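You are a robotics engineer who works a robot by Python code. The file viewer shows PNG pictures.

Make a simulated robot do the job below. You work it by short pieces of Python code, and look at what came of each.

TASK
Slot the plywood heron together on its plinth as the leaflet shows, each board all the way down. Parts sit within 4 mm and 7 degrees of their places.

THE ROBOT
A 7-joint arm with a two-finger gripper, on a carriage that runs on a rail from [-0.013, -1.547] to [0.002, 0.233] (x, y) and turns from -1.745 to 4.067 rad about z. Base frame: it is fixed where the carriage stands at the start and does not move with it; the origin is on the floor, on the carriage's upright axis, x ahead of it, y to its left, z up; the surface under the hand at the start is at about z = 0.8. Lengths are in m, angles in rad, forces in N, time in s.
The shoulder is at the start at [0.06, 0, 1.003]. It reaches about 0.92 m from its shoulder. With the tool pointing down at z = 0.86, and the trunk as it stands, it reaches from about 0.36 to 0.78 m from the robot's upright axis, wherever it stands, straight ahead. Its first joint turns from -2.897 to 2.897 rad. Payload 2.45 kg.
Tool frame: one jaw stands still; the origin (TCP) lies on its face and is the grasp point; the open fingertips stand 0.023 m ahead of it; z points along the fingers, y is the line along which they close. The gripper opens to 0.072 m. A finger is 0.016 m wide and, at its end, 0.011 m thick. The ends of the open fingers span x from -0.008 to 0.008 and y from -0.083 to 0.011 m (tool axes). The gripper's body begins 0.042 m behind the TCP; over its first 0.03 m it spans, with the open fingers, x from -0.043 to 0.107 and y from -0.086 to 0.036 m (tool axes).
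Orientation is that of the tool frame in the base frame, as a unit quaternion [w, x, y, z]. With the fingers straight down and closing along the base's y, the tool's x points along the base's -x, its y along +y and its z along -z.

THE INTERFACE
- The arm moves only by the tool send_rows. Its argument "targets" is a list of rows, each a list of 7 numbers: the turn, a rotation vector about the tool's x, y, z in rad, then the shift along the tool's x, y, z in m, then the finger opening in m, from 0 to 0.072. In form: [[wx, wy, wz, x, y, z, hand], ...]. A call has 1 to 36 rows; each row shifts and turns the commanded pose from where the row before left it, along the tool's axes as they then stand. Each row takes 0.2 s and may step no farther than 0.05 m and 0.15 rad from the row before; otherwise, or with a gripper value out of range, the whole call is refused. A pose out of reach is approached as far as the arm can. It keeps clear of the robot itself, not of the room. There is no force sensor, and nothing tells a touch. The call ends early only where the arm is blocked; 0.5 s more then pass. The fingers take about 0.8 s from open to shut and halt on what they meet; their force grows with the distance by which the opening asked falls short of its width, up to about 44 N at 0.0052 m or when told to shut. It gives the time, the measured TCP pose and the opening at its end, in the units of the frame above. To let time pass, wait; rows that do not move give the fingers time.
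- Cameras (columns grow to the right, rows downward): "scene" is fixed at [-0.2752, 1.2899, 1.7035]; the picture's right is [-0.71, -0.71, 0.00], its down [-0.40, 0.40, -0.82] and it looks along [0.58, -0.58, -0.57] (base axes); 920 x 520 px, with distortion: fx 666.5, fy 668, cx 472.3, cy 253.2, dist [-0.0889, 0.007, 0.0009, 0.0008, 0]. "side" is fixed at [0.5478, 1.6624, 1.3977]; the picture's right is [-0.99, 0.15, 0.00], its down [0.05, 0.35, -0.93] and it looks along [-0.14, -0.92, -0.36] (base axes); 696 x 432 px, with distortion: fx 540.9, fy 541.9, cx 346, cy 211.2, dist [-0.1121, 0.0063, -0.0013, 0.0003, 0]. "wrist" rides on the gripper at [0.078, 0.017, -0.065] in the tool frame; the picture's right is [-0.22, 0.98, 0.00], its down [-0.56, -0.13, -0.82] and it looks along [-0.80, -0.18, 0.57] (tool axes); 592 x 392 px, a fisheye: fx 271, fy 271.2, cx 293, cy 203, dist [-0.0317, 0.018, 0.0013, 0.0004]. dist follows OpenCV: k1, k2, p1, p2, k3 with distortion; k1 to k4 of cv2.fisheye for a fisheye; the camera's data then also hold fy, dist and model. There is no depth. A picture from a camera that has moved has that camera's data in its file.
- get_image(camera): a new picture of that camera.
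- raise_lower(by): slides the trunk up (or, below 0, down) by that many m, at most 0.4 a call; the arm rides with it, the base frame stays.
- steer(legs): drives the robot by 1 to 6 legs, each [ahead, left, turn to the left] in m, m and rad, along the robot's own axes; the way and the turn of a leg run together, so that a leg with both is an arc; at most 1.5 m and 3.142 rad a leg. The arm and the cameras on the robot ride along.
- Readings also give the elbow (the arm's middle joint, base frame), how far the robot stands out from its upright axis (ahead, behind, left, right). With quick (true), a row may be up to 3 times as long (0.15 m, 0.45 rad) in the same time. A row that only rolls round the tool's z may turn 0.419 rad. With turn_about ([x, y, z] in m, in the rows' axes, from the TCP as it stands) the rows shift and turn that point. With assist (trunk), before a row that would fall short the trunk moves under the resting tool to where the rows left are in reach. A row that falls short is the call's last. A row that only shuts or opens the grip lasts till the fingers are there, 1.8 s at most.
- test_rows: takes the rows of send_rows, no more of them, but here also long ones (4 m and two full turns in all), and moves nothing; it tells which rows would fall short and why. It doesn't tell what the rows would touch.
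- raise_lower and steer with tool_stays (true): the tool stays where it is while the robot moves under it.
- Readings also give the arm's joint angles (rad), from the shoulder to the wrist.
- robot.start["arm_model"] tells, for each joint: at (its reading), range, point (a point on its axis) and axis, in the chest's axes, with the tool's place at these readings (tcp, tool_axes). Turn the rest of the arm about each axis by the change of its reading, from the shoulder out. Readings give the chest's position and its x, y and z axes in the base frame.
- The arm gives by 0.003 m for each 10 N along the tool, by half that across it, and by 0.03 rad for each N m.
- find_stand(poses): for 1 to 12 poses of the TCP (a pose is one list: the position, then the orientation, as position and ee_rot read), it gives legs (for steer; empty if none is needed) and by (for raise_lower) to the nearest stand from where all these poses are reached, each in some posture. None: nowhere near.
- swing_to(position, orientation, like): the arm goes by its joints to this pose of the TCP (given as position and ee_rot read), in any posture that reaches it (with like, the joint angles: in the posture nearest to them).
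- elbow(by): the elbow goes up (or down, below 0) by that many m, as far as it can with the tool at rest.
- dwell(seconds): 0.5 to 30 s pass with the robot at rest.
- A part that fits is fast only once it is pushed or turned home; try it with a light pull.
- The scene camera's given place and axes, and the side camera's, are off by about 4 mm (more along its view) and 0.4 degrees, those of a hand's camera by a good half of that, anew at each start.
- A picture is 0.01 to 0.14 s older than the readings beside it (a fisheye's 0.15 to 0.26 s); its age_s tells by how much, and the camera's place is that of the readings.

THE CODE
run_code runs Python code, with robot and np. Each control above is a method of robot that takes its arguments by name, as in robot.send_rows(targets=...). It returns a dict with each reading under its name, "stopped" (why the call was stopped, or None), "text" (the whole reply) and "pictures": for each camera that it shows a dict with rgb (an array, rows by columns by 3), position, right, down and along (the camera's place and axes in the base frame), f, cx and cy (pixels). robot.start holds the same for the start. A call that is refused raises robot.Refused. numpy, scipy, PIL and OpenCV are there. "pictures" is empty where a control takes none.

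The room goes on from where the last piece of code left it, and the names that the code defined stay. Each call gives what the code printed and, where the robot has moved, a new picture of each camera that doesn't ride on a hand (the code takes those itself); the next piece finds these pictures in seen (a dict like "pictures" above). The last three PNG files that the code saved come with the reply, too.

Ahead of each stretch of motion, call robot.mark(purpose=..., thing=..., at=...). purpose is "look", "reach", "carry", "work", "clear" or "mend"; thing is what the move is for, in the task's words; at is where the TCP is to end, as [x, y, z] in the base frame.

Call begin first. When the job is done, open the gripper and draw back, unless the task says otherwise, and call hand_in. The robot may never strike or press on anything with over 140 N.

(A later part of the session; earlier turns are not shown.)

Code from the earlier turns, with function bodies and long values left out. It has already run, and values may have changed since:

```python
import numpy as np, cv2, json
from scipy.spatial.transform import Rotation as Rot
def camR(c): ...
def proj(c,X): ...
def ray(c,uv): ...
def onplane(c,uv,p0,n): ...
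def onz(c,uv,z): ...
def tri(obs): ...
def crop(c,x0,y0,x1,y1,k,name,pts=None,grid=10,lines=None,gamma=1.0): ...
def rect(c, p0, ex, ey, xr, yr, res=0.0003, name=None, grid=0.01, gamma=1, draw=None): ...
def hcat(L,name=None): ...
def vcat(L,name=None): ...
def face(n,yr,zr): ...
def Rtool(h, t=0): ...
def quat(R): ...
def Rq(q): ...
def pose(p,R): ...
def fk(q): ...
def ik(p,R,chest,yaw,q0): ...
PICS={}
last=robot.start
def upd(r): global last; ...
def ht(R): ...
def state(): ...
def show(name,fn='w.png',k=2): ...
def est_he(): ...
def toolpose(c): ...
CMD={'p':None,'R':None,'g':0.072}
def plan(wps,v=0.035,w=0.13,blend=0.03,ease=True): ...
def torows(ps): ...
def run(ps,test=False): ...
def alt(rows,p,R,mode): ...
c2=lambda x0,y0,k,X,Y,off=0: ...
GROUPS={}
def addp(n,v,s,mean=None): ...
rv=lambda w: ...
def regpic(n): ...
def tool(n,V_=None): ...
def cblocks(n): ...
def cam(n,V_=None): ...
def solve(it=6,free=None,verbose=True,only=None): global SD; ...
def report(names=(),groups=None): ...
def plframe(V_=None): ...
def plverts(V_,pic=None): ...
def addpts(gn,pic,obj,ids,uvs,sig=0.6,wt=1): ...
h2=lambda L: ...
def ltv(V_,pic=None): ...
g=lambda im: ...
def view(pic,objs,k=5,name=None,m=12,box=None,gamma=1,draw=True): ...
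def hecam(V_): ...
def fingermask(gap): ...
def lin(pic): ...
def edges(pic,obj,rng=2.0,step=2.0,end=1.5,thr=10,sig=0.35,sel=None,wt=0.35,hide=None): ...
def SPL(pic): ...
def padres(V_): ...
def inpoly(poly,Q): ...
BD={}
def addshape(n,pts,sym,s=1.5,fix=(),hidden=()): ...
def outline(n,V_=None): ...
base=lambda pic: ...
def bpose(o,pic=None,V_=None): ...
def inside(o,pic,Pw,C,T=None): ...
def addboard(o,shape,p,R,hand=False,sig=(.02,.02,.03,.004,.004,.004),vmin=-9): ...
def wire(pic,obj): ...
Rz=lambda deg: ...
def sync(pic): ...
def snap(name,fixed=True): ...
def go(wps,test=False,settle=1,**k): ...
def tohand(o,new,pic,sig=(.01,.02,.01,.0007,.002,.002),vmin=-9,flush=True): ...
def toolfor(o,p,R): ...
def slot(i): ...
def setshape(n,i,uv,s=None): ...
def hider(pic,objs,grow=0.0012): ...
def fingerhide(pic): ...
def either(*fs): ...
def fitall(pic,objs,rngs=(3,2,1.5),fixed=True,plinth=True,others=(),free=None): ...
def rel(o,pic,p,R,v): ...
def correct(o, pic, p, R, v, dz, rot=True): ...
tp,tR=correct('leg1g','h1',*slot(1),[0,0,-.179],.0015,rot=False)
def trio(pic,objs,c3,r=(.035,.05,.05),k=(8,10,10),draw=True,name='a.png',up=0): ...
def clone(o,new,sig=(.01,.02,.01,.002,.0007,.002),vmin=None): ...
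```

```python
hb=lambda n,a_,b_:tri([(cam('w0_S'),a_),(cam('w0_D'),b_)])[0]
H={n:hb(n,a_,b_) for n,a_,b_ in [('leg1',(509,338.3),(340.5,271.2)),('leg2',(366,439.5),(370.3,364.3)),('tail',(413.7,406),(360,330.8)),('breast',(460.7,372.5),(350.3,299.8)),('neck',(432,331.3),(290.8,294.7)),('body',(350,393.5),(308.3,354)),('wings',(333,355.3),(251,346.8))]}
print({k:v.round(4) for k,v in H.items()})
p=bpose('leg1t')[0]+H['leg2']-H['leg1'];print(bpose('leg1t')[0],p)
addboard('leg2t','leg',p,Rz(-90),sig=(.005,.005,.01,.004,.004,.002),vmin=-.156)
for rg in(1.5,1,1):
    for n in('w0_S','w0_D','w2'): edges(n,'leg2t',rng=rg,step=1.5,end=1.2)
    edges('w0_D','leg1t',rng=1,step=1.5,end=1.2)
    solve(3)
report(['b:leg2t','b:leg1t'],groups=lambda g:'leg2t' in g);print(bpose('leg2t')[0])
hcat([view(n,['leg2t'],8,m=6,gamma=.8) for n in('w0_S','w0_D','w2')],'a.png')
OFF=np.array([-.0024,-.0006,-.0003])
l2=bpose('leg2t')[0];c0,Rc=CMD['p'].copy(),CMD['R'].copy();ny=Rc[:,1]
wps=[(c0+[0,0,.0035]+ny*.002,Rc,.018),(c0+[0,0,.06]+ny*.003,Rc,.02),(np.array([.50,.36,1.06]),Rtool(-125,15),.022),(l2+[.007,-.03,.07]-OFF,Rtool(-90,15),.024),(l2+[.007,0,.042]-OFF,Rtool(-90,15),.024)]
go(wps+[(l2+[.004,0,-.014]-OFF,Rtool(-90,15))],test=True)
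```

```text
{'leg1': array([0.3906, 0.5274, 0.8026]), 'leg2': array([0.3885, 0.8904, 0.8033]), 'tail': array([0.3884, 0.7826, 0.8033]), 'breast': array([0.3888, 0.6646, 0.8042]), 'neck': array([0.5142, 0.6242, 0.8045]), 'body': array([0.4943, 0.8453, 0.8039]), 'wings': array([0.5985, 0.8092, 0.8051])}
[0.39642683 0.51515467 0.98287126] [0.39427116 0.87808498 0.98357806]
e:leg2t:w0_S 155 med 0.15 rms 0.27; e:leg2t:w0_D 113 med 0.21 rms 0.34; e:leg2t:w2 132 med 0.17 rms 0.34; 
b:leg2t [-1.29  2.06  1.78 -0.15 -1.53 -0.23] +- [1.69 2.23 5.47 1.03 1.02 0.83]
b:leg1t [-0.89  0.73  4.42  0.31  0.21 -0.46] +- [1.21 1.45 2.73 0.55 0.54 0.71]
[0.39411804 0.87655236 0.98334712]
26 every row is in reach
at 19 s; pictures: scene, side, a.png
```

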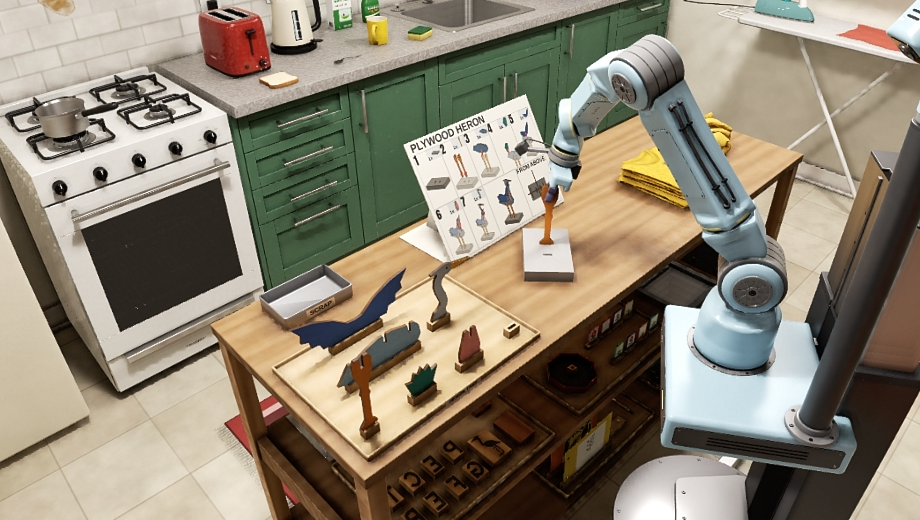

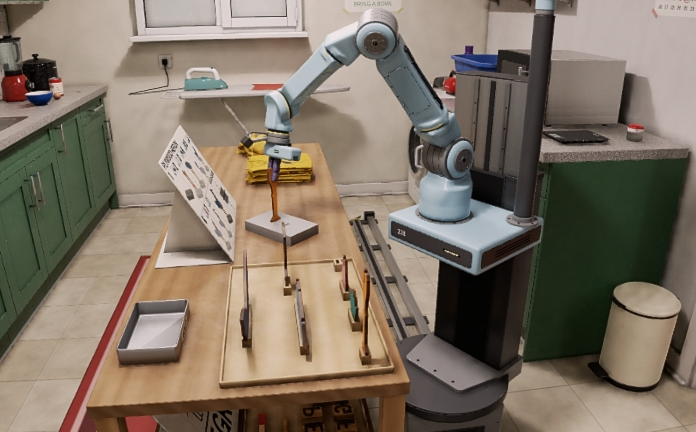

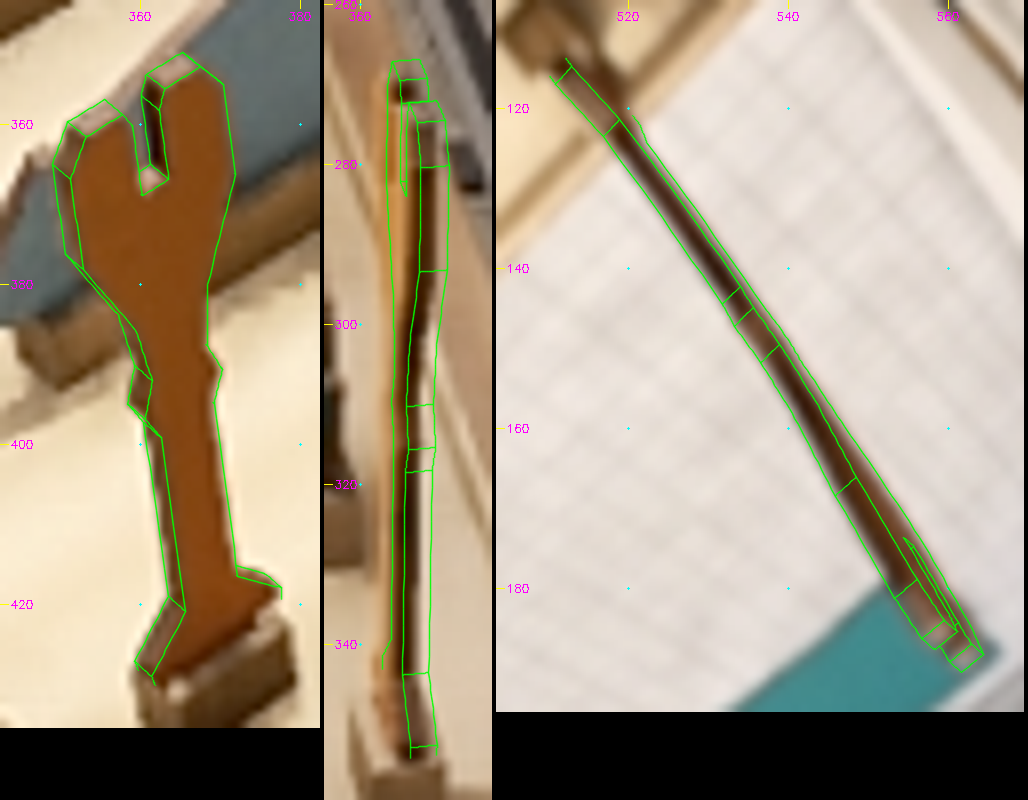

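```python
def release(up,gap=.018,lift=.06,away=.002):
    c0,Rc=CMD['p'].copy(),CMD['R'].copy();c1=c0+[0,0,up]
    return [(c1,Rc,0.0),(c1,Rc,gap)],c1,Rc
robot.mark(purpose='clear',thing='first leg',at=[float(v) for v in c0+OFF+[0,0,.06]])
ps,c1,Rc=release(.0035);run(ps)
robot.mark(purpose='reach',thing='second leg',at=[float(v) for v in l2+[.003,0,-.014]])
go([(c1+[0,0,.006]+ny*.003,Rc,.018)]+wps[1:],v=.04,blend=.02,settle=1)
snap('p2');show('p2','a.png')
```

```text
rows 2 err mm [-1.7  0.2 -0.9] rot mrad [-2.1  4.2 -3.8]
t 19.8 p [0.5383, 0.2373, 0.9685] h/t/roll (np.float64(-137.81), np.float64(14.48), np.float64(-0.2)) gap 0.018 q [0.087, 0.562, -0.81, 1.955, 0.62, 0.969, 1.295]
rows 22 err mm [0.1 1.  1.6] rot mrad [-3.6  0.7 -5.6]
t 24.6 p [0.4036, 0.8782, 1.0272] h/t/roll (np.float64(-90.32), np.float64(14.79), np.float64(-0.04)) gap 0.0237 q [-0.667, 0.96, -0.581, 0.84, 0.223, 1.497, 1.906]
at 25 s; pictures: scene, side, a.png
```

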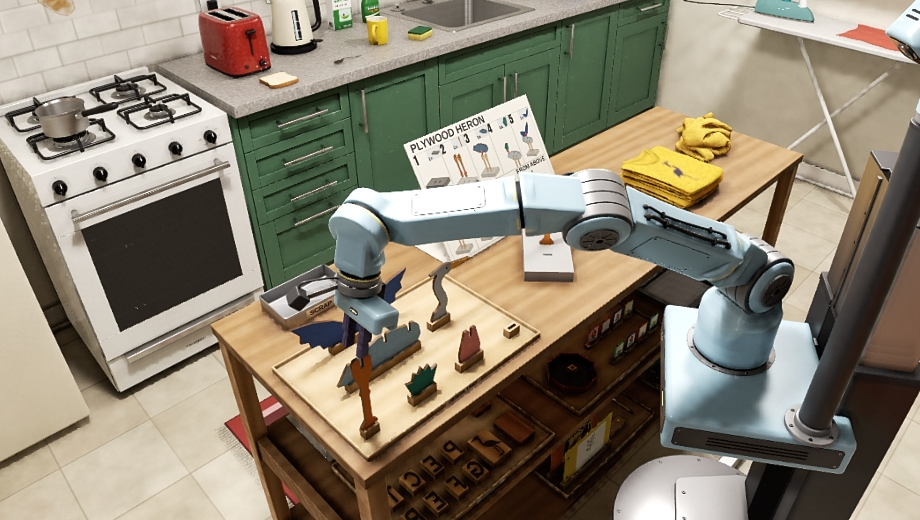

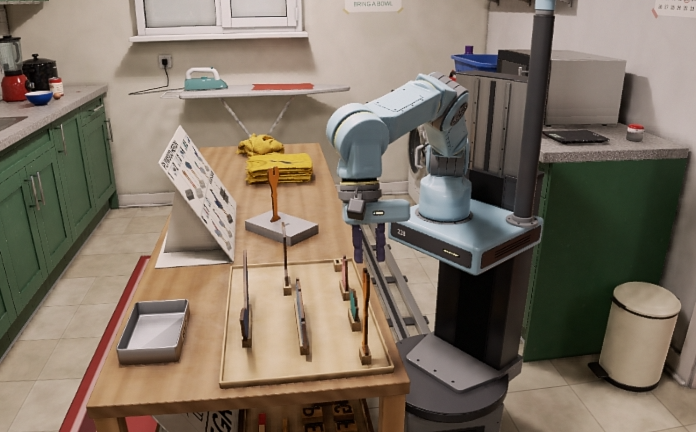

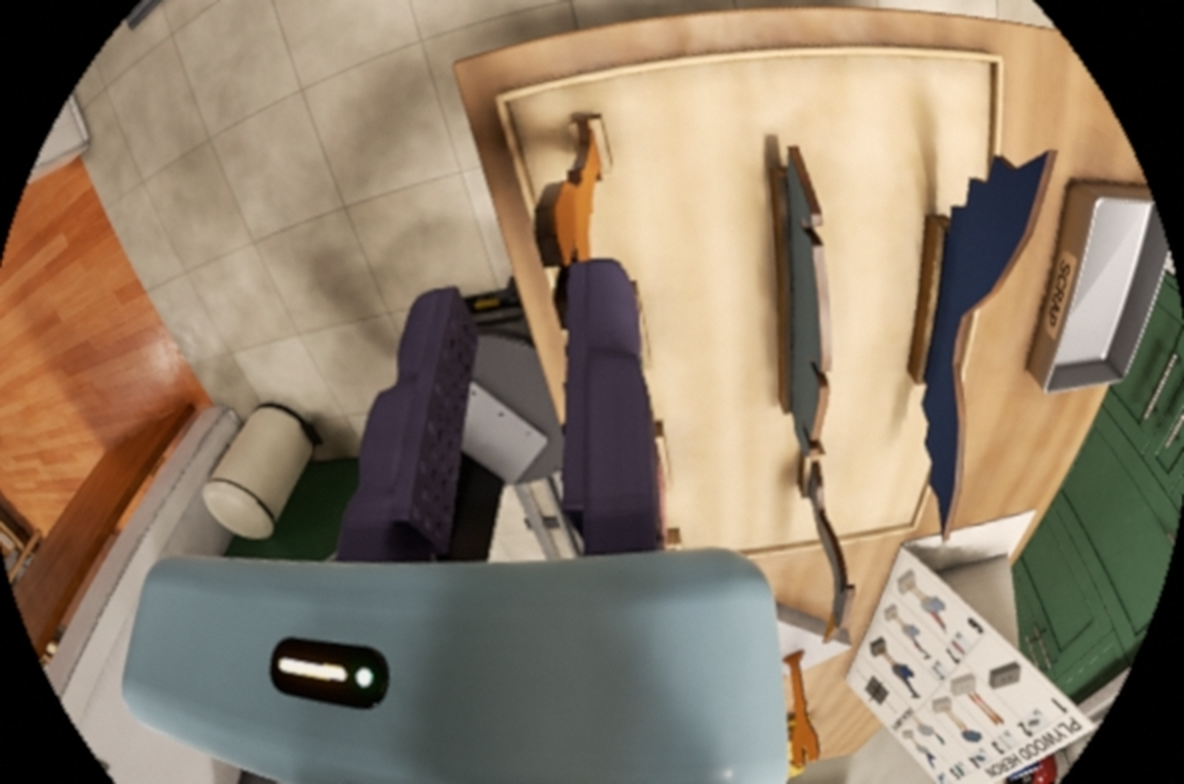

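```python
print(last['elbow'])
for rg in(4,2.5,1.5):
    edges('p2','leg2t',rng=rg,step=1.5,end=1.2);solve(3)
report(['he','b:leg2t','p:p2'],groups=lambda g:'leg2t' in g);print(bpose('leg2t')[0])
def off(pic): 
    p,R=tool(pic);c=PICS[pic]['cmd'];print('true-cmd',((p-c['p'])*1000).round(2),(Rot.from_matrix(R@c['R'].T).as_rotvec()*1000).round(1));return p-c['p'],R@c['R'].T
off('p2')
hcat([view('p2',['leg2t'],8,m=6,gamma=.7,draw=d_) for d_ in(1,0)],'a.png')
```

```text
[0.1916, 0.5824, 1.2101]
e:leg2t:w0_S 155 med 0.14 rms 0.27; e:leg2t:w0_D 113 med 0.21 rms 0.34; e:leg2t:w2 132 med 0.18 rms 0.35; e:leg2t:p2 162 med 0.13 rms 0.36; 
he [-1.43  3.77 -5.25 -0.91  1.38  1.66] +- [0.89 0.99 1.2  0.39 0.29 0.54]
b:leg2t [-0.15  1.01  3.29  0.55 -2.76 -0.39] +- [1.24 1.73 3.36 0.57 0.6  0.75]
p:p2 [ 0.37  0.52 -0.1  -0.26  0.44  0.09] +- [1.12 1.04 1.18 0.51 0.52 0.53]
[0.39482094 0.87532125 0.98319188]
true-cmd [-0.38  0.74  1.54] [-2.8  1.8 -7. ]
at 25 s; pictures: a.png
```

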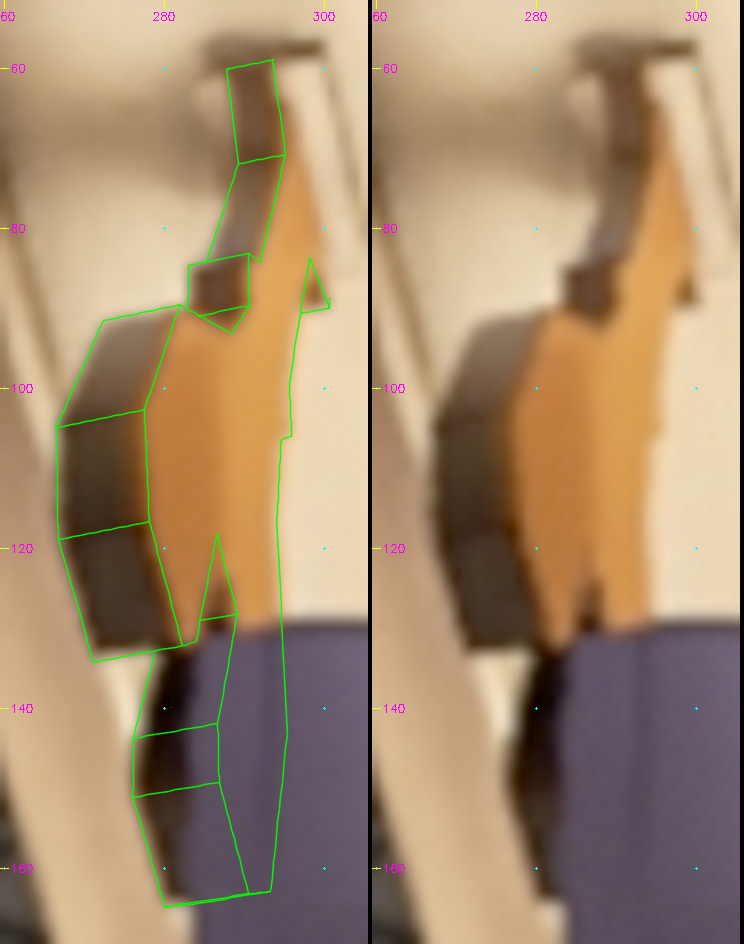

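```python
def grasp(o,pic,uv,h,t,gap=.018,clear=.0005,v=.02,pre=.02):
    p,R=bpose(o);dp,dR=off(pic);Rg=Rtool(h,t);n=Rg[:,1]
    gp=p+R@[uv[0],0,uv[1]]+n*(.003+clear)-dp;Rc=dR.T@Rg
    ps=plan([(gp+n*.003+[0,0,pre],Rc,gap),(gp+n*.002+[0,0,.003],Rc,gap),(gp,Rc,gap-.003)],v=v,blend=.005)
    return run(ps+[(gp,Rc,0.0)]+[(gp,Rc,0.0)])
grasp('leg2t','p2',(.001,-.014),-90,15)
snap('g2')
tohand('leg2t','leg2g','g2',vmin=-.156)
fitall('g2',['leg2g'],plinth=False,fixed=False)
report(['b:leg2g'],groups=lambda g:'g2' in g);print(bpose('leg2g')[0],bpose('leg1g')[0]);off('g2')
view('g2',['leg2g'],5,'a.png',m=20,gamma=.7)
```

```text
true-cmd [-0.38  0.74  1.54] [-2.8  1.8 -7. ]
rows 7 err mm [-0.1  0.4  1.8] rot mrad [ 0.6  2.5 -1.2]
t 26.7 p [0.3986, 0.874, 0.9694] h/t/roll (np.float64(-89.67), np.float64(15.19), np.float64(-0.04)) gap 0.0059 q [-0.689, 0.974, -0.552, 0.997, 0.318, 1.304, 1.897]
e:leg2t:w0_S 155 med 0.14 rms 0.27; e:leg2t:w0_D 113 med 0.20 rms 0.34; e:leg2t:w2 132 med 0.18 rms 0.35; e:leg2t:p2 162 med 0.13 rms 0.35; e:leg2g:g2 121 med 0.13 rms 0.29; 
b:leg2g [-5.95 -0.05 -0.8  -0.16  0.06 -0.8 ] +- [1.69 2.56 5.7  0.8  0.32 1.06]
[ 0.00377183 -0.00293626 -0.01388128] [ 0.00509971 -0.0031069  -0.01377312]
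true-cmd [-0.12  1.37  1.9 ] [-0.3  1.4 -1.6]
at 27 s; pictures: scene, side, a.png
```

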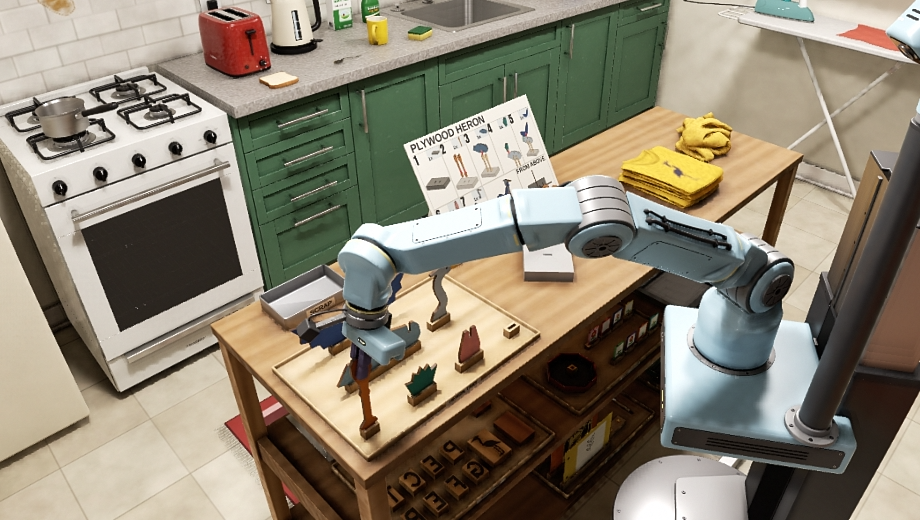

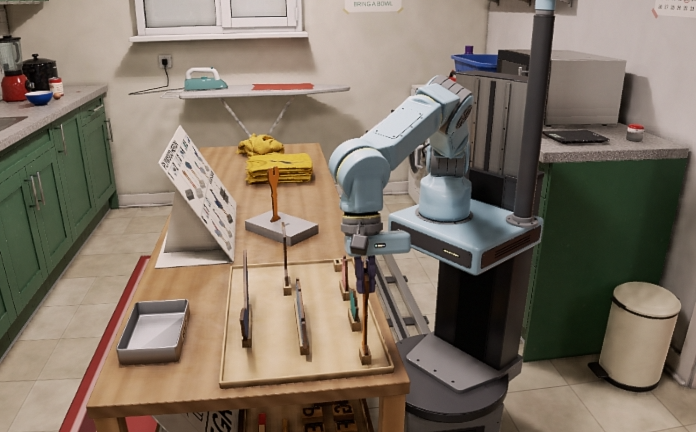

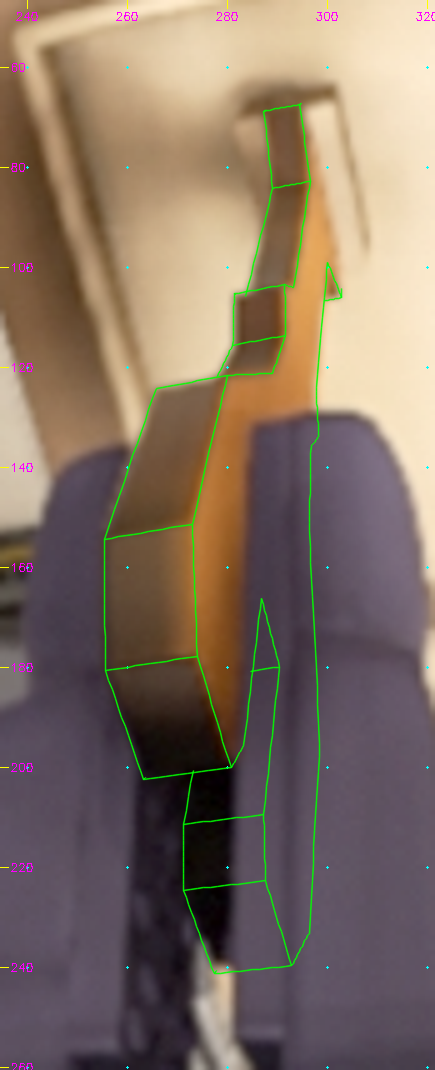

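```python
dpP,dRP=off('h2')
sp,sR=slot(2)
tp,tR=toolfor('leg2g',sp+[0,0,.179+.004],sR);tp=tp-dpP;tR=dRP.T@tR
p0,R0=CMD['p'].copy(),CMD['R'].copy()
robot.mark(purpose='carry',thing='second leg',at=[float(v) for v in tp+dpP-[0,0,.026]])
wps=[(p0+[0,0,.05],R0),(p0+[0,-.045,.105],R0),(np.array([.42,.58,1.085]),Rtool(-105,15)),(tp+[-.008,.012,.04],tR),(tp,tR)]
go(wps,test=True)
go(wps,v=.036,blend=.018,settle=2)
snap('i1')
p,R=slot(1);addboard('leg1s','leg',p+[0,0,.1572],R,sig=(.02,.02,.02,.001,.001,.001),vmin=-.156)
BD['leg2g']['vmin']=-9
fitall('i1',['leg2g','leg1s'],rngs=(3,2,1.5))
report(['plinth','b:leg2g','b:leg1s','p:i1'],groups=lambda g:'i1' in g)
rel('leg2g','i1',*slot(2),[0,0,-.179]);off('i1')
vcat([trio('i1',['leg2g','leg1s','plinth'],slot(2)[0],r=(.035,.05,.05),k=(7,10,10),draw=dr,name=None) for dr in(True,False)],'a.png');show('i1','b.png')
```

```text
true-cmd [-2.52 -0.73 -0.27] [-1.9 -2.   0.6]
24 every row is in reach
rows 25 err mm [-2.5 -0.3 -0.3] rot mrad [ 1.9  4.4 -3.4]
t 31.8 p [0.5083, 0.2697, 0.9957] h/t/roll (np.float64(-137.27), np.float64(14.97), np.float64(-0.07)) gap 0.0059 q [-0.056, 0.45, -0.869, 2.032, 0.552, 0.942, 1.405]
e:plinth:i1 82 med 0.09 rms 0.14; e:leg2g:i1 147 med 0.20 rms 0.38; e:leg1s:i1 312 med 0.12 rms 0.40; e:plinth:i1_S 83 med 0.12 rms 0.15; e:leg2g:i1_S 94 med 0.18 rms 0.26; e:leg1s:i1_S 47 med 0.13 rms 0.22; e:plinth:i1_D 66 med 0.06 rms 0.16; e:leg2g:i1_D 87 med 0.13 rms 0.19; e:leg1s:i1_D 83 med 0.17 rms 0.21; 
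plinth [ 521.29  255.39  827.12 -821.71] +- [0.3  0.29 0.54 1.17]
b:leg2g [-2.89 -0.33 -3.59 -0.27 -0.08 -0.67] +- [1.23 1.59 4.26 0.39 0.25 0.55]
b:leg1s [ 1.35  0.02 -3.98 -0.06  0.07 -0.47] +- [1.51 1.91 2.46 0.33 0.36 0.56]
p:i1 [-0.28 -0.23 -0.58 -0.05  0.02  1.15] +- [1.03 0.97 1.   0.28 0.29 0.29]
point off (along, across, up) mm [ 0.22 -0.35  5.2 ] turn mrad [-3.2 -1.9 -8.3]
true-cmd [-2.16 -0.81  1.07] [ 1.6  3.4 -4.8]
at 32 s; pictures: scene, side, a.png, b.png
```

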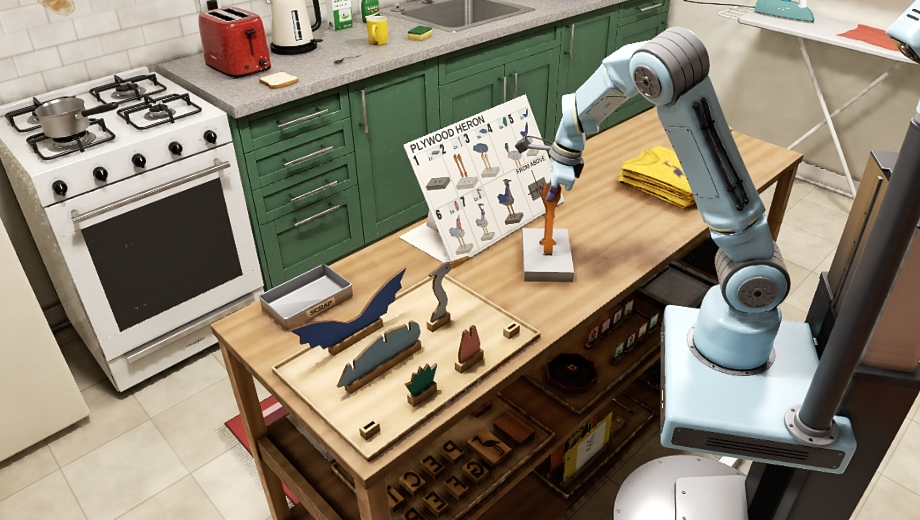

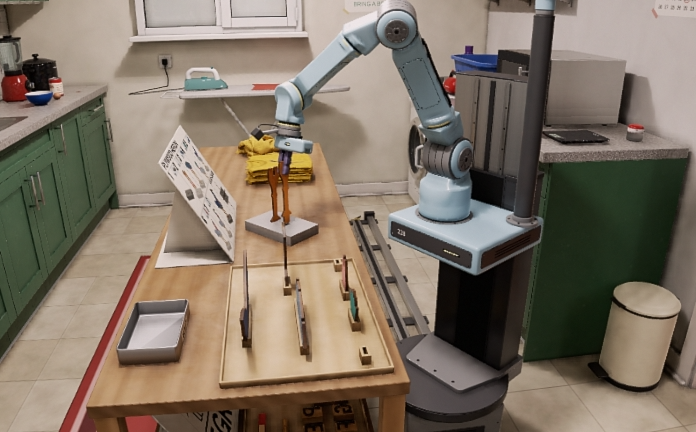

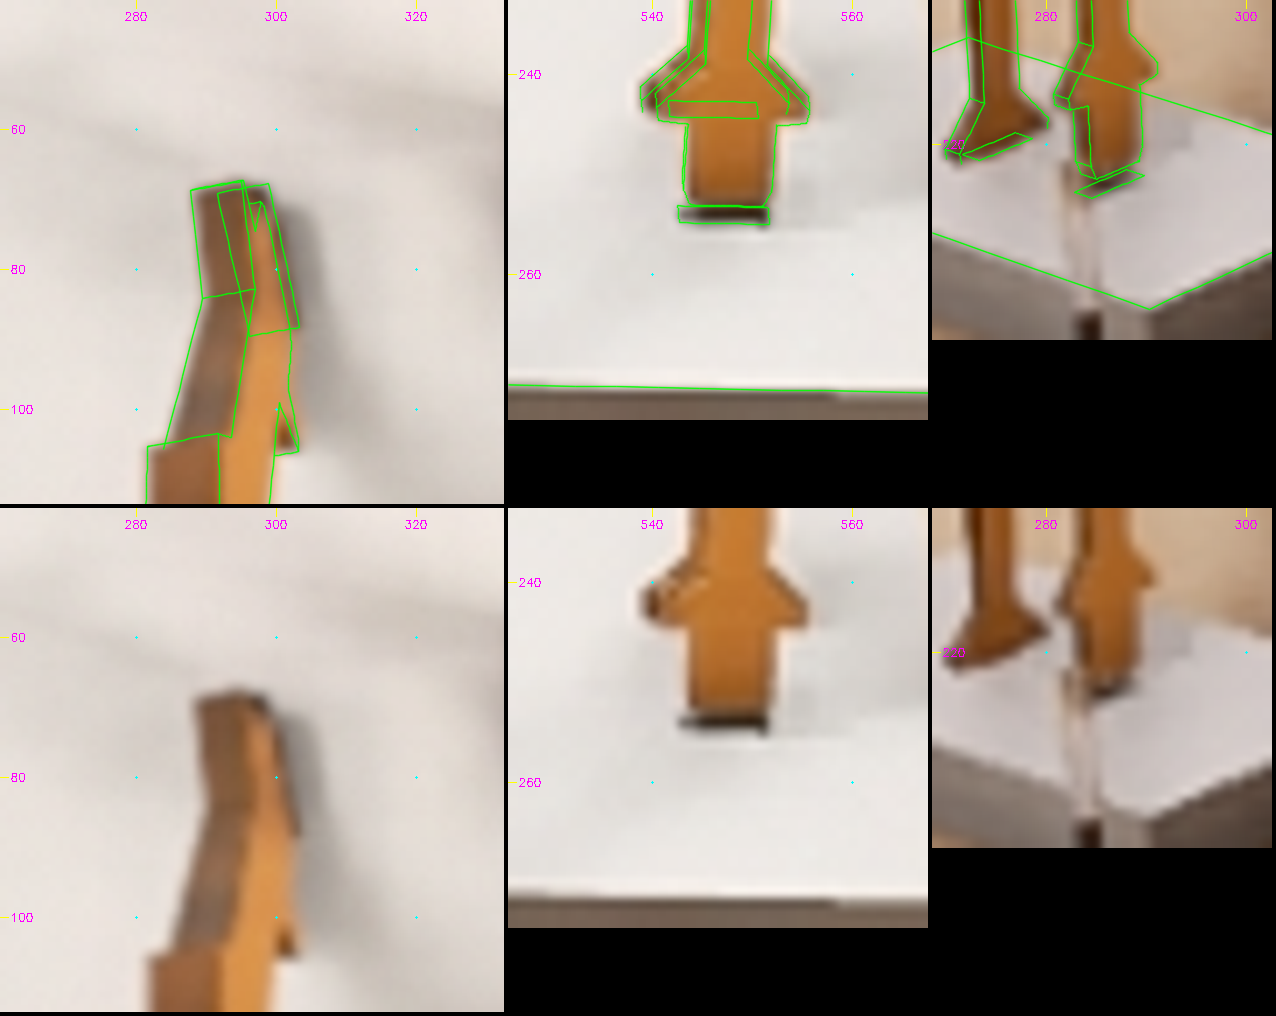

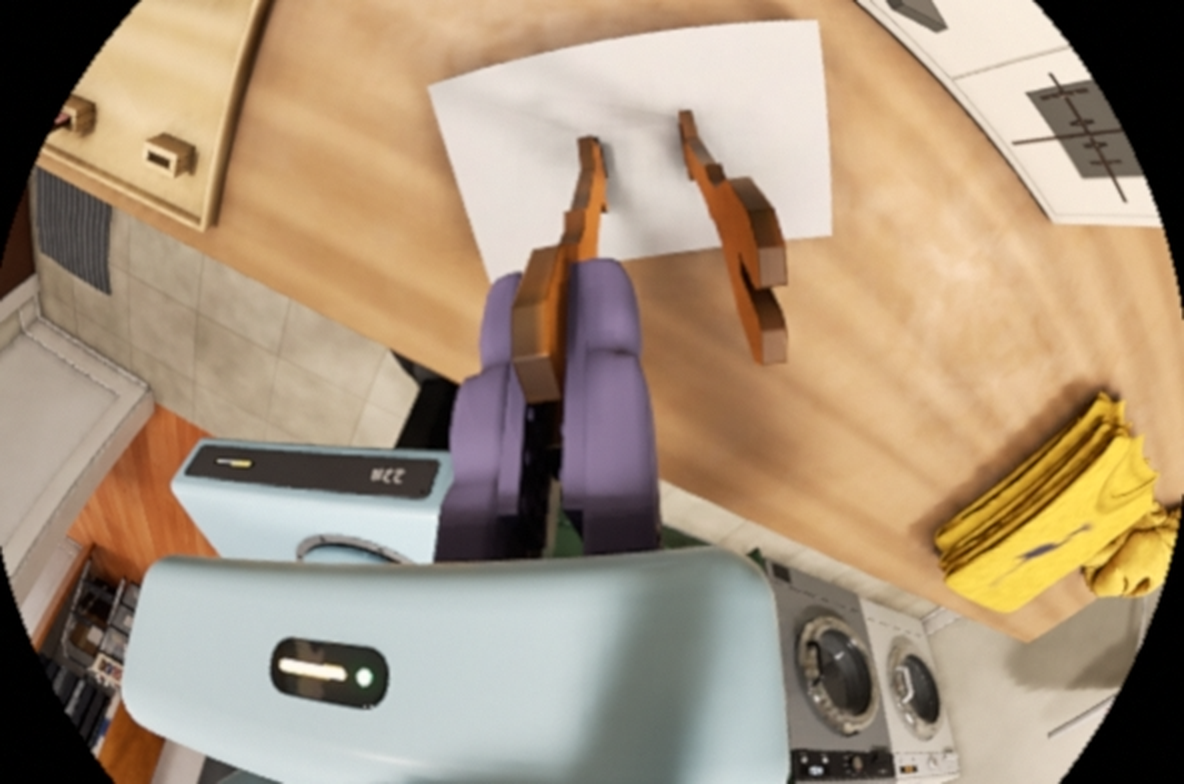

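```python
tp,tR=correct('leg2g','i1',*slot(2),[0,0,-.179],-.005,rot=False)
go([(tp+[0,0,.007],tR),(tp,tR)],v=.004,blend=.001,settle=1)
snap('i2');BD['leg2g']['vmin']=-.172
fitall('i2',['leg2g','leg1s'],rngs=(2.5,1.5))
rel('leg2g','i2',*slot(2),[0,0,-.179]);off('i2')
report(['p:i2'],groups=lambda g:'i2' in g)
vcat([trio('i2',['leg2g','plinth'],slot(2)[0],r=(.025,.05,.05),draw=dr,name=None) for dr in(True,False)],'a.png')
```

```text
rows 6 err mm [-1.2 -0.3  1.3] rot mrad [ 5.1  8.  -5.4]
t 33.1 p [0.51, 0.2696, 0.9871] h/t/roll (np.float64(-137.38), np.float64(14.93), np.float64(-0.34)) gap 0.0059 q [-0.037, 0.471, -0.85, 2.037, 0.583, 0.93, 1.382]
point off (along, across, up) mm [-0.19 -0.15 -5.57] turn mrad [-6.  -4.2 -8.5]
true-cmd [-1.66 -0.59  0.31] [ 2.5  7.5 -4.4]
e:plinth:i2 81 med 0.08 rms 0.12; e:leg2g:i2 132 med 0.13 rms 0.26; e:leg1s:i2 350 med 0.13 rms 0.37; e:plinth:i2_S 83 med 0.11 rms 0.15; e:leg2g:i2_S 85 med 0.18 rms 0.29; e:leg1s:i2_S 36 med 0.14 rms 0.28; e:plinth:i2_D 66 med 0.07 rms 0.16; e:leg2g:i2_D 80 med 0.15 rms 0.20; e:leg1s:i2_D 79 med 0.15 rms 0.22; 
p:i2 [-1.59 -0.7  -0.25  0.45 -0.07  0.11] +- [0.87 0.8  0.93 0.24 0.25 0.26]
at 33 s; pictures: scene, side, a.png
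```

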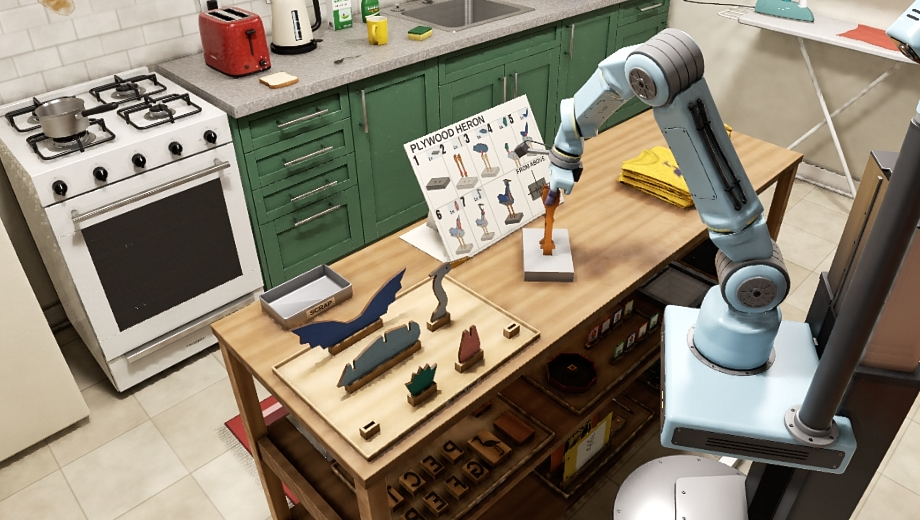

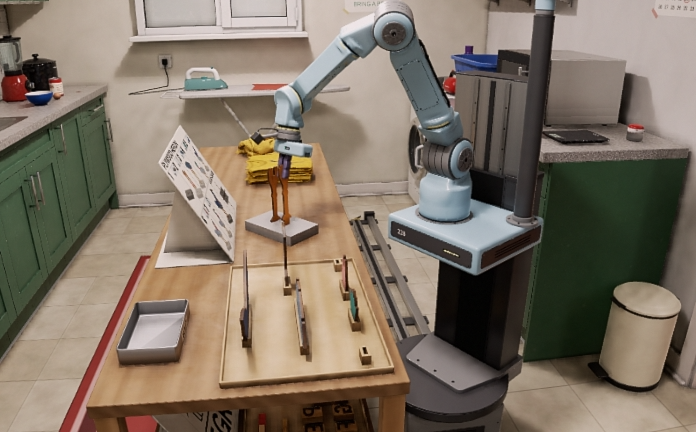

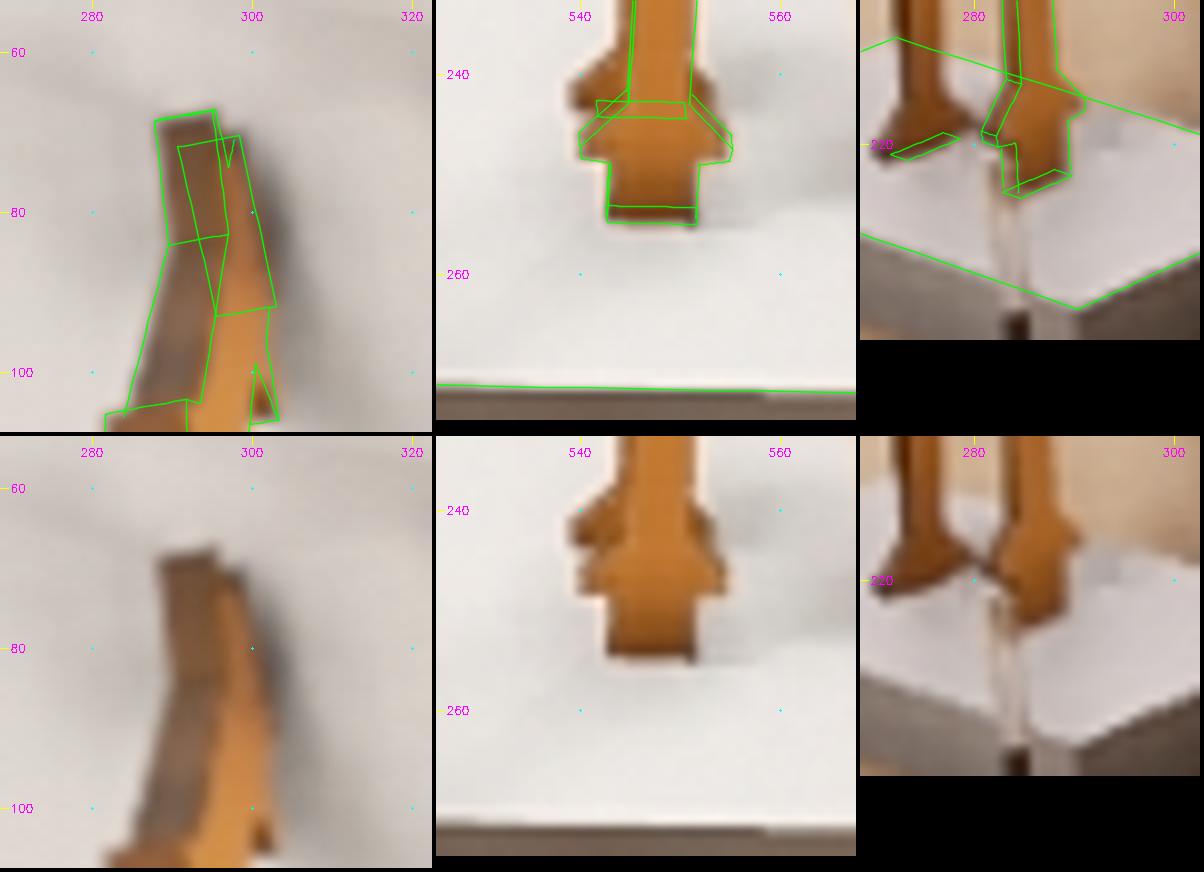

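```python
robot.mark(purpose='work',thing='second leg',at=[float(v) for v in tool('i2')[0]-[0,0,.016]])
go([(CMD['p']+[0,0,-.020],CMD['R'])],v=.005,settle=2)
snap('i3');clone('leg2g','leg2p',vmin=-.156)
fitall('i3',['leg2p','leg1s'],rngs=(2,1.5,1.5))
rel('leg2p','i3',*slot(2),[0,0,-.1572]);off('i3')
report(['p:i3','b:leg2p'],groups=lambda g:'i3' in g)
vcat([trio('i3',['leg2p','plinth'],slot(2)[0],r=(.025,.05,.05),draw=dr,name=None) for dr in(True,False)],'a.png')
# tray frame
tyaw=np.degrees(np.arctan2(*(bpose('leg1t')[0]-bpose('leg2t')[0])[[1,0]]));print(tyaw, bpose('leg1t')[0]-H['leg1'],bpose('leg2t')[0]-H['leg2'])
BT=Rz(tyaw)
o_body=np.array([H['body'][0]+.0062,.755,.803])
def tface(pic,o,xr,yr,s=-1,res=.0002,**k): return rect(cam(pic),o+BT[:,1]*s*.003,BT[:,0],[0,0,1],xr,yr,res=res,gamma=.7,**k)
vcat([tface(n,o_body,(-.125,.11),(-.005,.1)) for n in('i3_S','p2')],'b.png')
```

```text
rows 8 err mm [-2.   0.3  5.2] rot mrad [-1.   1.1 -4. ]
t 34.8 p [0.5092, 0.2702, 0.971] h/t/roll (np.float64(-137.3), np.float64(14.99), np.float64(0.18)) gap 0.0059 q [-0.019, 0.494, -0.824, 2.063, 0.648, 0.881, 1.347]
point off (along, across, up) mm [-0.38  0.1  -0.32] turn mrad [  1.   -1.8 -10.5]
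true-cmd [-2.47 -0.14  3.68] [-0.7  1.  -3.7]
e:plinth:i3 81 med 0.08 rms 0.12; e:leg2p:i3 116 med 0.13 rms 0.31; e:leg1s:i3 408 med 0.13 rms 0.36; e:plinth:i3_S 82 med 0.10 rms 0.15; e:leg2p:i3_S 74 med 0.16 rms 0.27; e:leg1s:i3_S 27 med 0.14 rms 0.22; e:plinth:i3_D 67 med 0.06 rms 0.16; e:leg2p:i3_D 73 med 0.16 rms 0.22; e:leg1s:i3_D 75 med 0.14 rms 0.17; 
p:i3 [ 0.85 -0.59  0.32  0.29  0.02 -0.63] +- [0.79 0.7  0.88 0.22 0.23 0.24]
b:leg2p [ 0.14 -0.12 -2.63  0.05 -0.01 -0.18] +- [1.51 1.83 5.45 0.38 0.25 0.54]
-89.65278524488551 [ 0.00636584 -0.01290875  0.17985045] [ 0.00633478 -0.01500054  0.18012329]
at 35 s; pictures: scene, side, a.png, b.png
```

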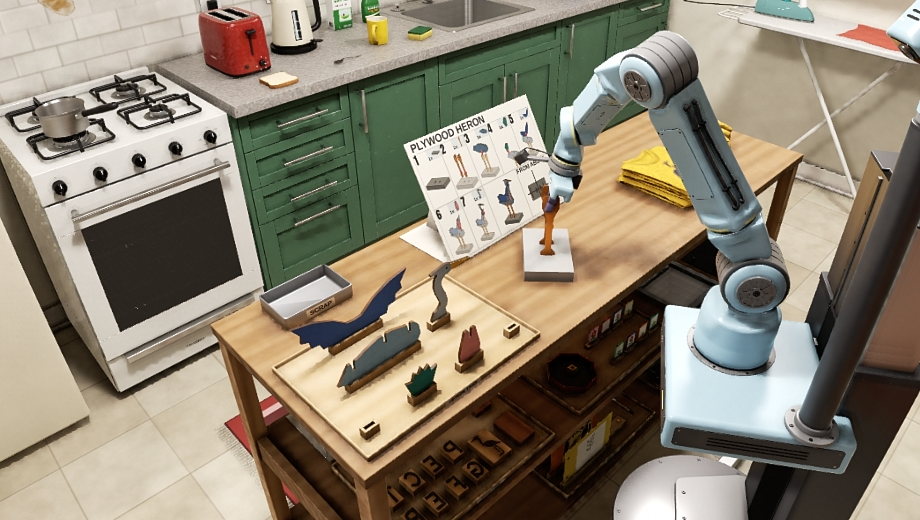

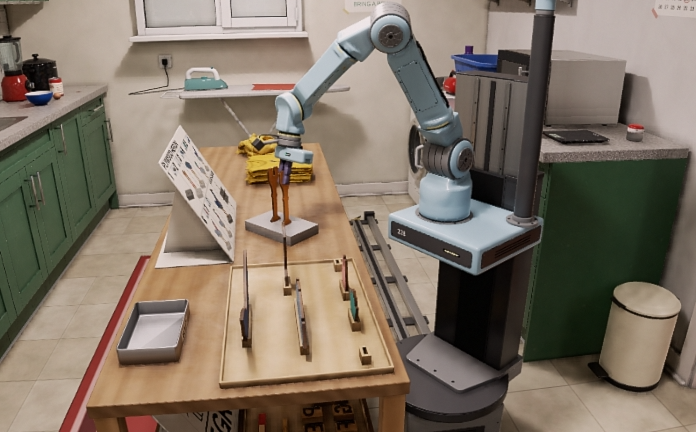

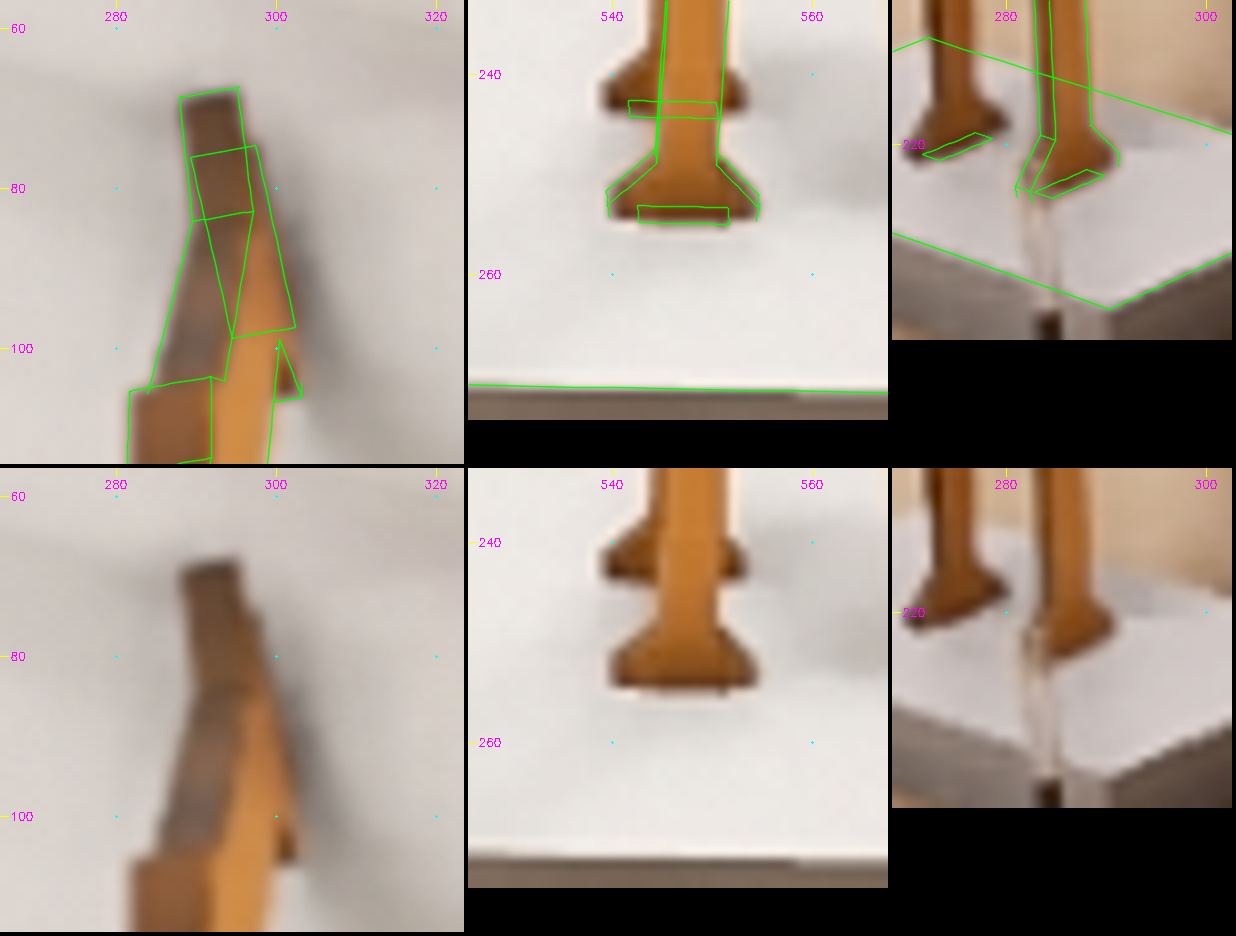

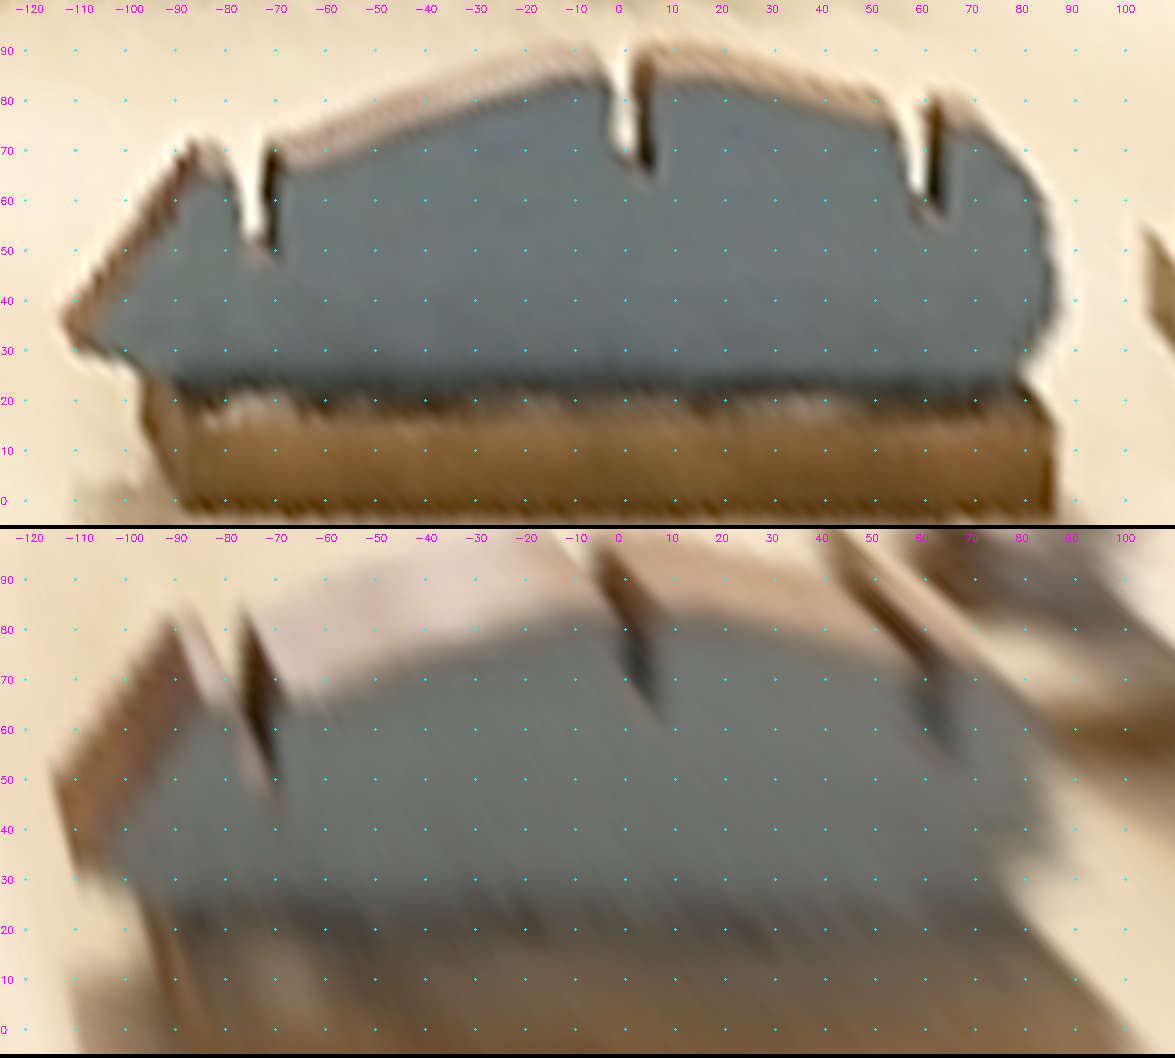

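```python
def slotpts(u,top,depth,down=True,hw=3.3,ch=2,cd=4.5):
    s=1 if down else -1
    L=[(u-hw-ch,top),(u-hw,top-s*cd),(u-hw,top-s*depth),(u+hw,top-s*depth),(u+hw,top-s*cd),(u+hw+ch,top)]
    return L if down else L[::-1]
bp=[(-108,30),(-83,66)]+slotpts(-73,66,20)+[(-60,66),(-45,73),(-12,84)]+slotpts(2.5,84,20)+[(17,84),(51,74)]+slotpts(61,74,20)+[(72,73),(83,60),(87,38),(76,20),(45,0)]+slotpts(24.5,0,18,False)+slotpts(-19.5,0,18,False)+[(-40,0),(-80,20)]
bp=np.array(bp,float)-[2.5,0]
addshape('body',bp,False,s=1.5)
def tie(shape,i0,name,sig=.00015):
    # a slot is symmetric, 6.6 wide, with 2 x 4.5 lead-ins
    def f(V_):
        p=V_['s:'+shape].reshape(-1,2)[i0:i0+6];c=p[:,0].mean();s=np.sign(p[-1,0]-p[0,0]);d=np.sign(p[0,1]-p[2,1])
        return np.r_[p[:,0]-c-s*np.array([-5.2,-3.25,-3.25,3.25,3.25,5.2])/1000,p[0,1]-p[5,1],p[2,1]-p[3,1],p[0,1]-p[1,1]-d*.0045,p[5,1]-p[4,1]-d*.0045]*1000
    GROUPS['tie:'+name]=(f,['s:'+shape],sig*1000,1)
for i0,n in((2,'bt'),(11,'bw'),(19,'bb'),(30,'bl1'),(36,'bl2')): tie('body',i0,n)
addboard('bodyt','body',o_body+BT[:,0]*.0025,BT,sig=(.005,.001,.005,.002,.002,.001),vmin=.024)
for rg in(2,1.5,1.2):
    for n in('i3_S','i3_D','p2','g2','w2','w3'): edges(n,'bodyt',rng=rg*(.7 if n[-2]=='_' else 1),step=1.5,end=1.0,hide=hider(n,['leg2t']) if n in('p2','w2') else None)
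    solve(3)
report(['b:bodyt'],groups=lambda g:'bodyt' in g);print(bpose('bodyt')[0]);print((outline('body')*1000).round(1).tolist())
hcat([view('i3_S',['bodyt'],8,m=6,gamma=.8),view('p2',['bodyt'],6,m=6,gamma=.8),view('g2',['bodyt'],5,m=6,gamma=.8)],'a.png')
o_tail=np.array([H['tail'][0]+.0063,.757,.803]);o_breast=np.array([H['breast'][0]+.0063,.637,.803]);o_neck=np.array([H['neck'][0]+.0063,.60,.803]);o_wings=np.array([H['wings'][0]+.0063,.748,.803])
hcat([tface('i3_S',o_tail,(-.045,.045),(-.005,.1),res=.00016),tface('i3_S',o_breast,(-.04,.04),(-.005,.1),res=.00016)],'b.png')
hcat([tface(n,o_neck,(-.035,.09),(-.005,.155),res=.00026) for n in('i3_S','w2','w3')],'c.png')
```

```text
e:bodyt:i3_S 168 med 0.11 rms 0.21; e:bodyt:i3_D 74 med 0.38 rms 0.41; e:bodyt:p2 255 med 0.14 rms 0.26; e:bodyt:g2 306 med 0.13 rms 0.25; e:bodyt:w2 137 med 0.14 rms 0.25; e:bodyt:w3 90 med 0.13 rms 0.28; 
b:bodyt [-1.26 -0.11  0.17  0.05 -0.11  0.54] +- [2.78 0.98 1.23 0.43 0.5  0.55]
[0.50061149 0.75238789 0.80354089]
[[-112.3, 28.7], [-85.9, 64.2], [-80.5, 66.0], [-78.5, 61.5], [-78.5, 46.1], [-72.0, 46.0], [-71.9, 61.5], [-70.0, 66.0], [-63.8, 66.8], [-47.9, 73.9], [-15.2, 84.4], [-5.1, 83.8], [-3.2, 79.3], [-3.2, 63.3], [3.3, 63.3], [3.3, 79.3], [5.3, 83.8], [14.5, 84.5], [48.8, 75.4], [53.1, 74.7], [55.0, 70.2], [55.0, 54.3], [61.6, 54.3], [61.6, 70.1], [63.5, 74.6], [70.2, 73.6], [81.9, 60.1], [85.9, 36.2], [73.6, 19.9], [42.5, 0.0], [27.2, 0.0], [25.3, 4.5], [25.3, 18.0], [18.7, 18.0], [18.7, 4.5], [16.8, 0.0], [-16.8, 0.0], [-18.7, 4.5], [-18.7, 18.0], [-25.3, 18.0], [-25.3, 4.5], [-27.2, 0.0], [-42.5, 0.0], [-82.4, 20.2]]
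at 35 s; pictures: a.png, b.png, c.png
```

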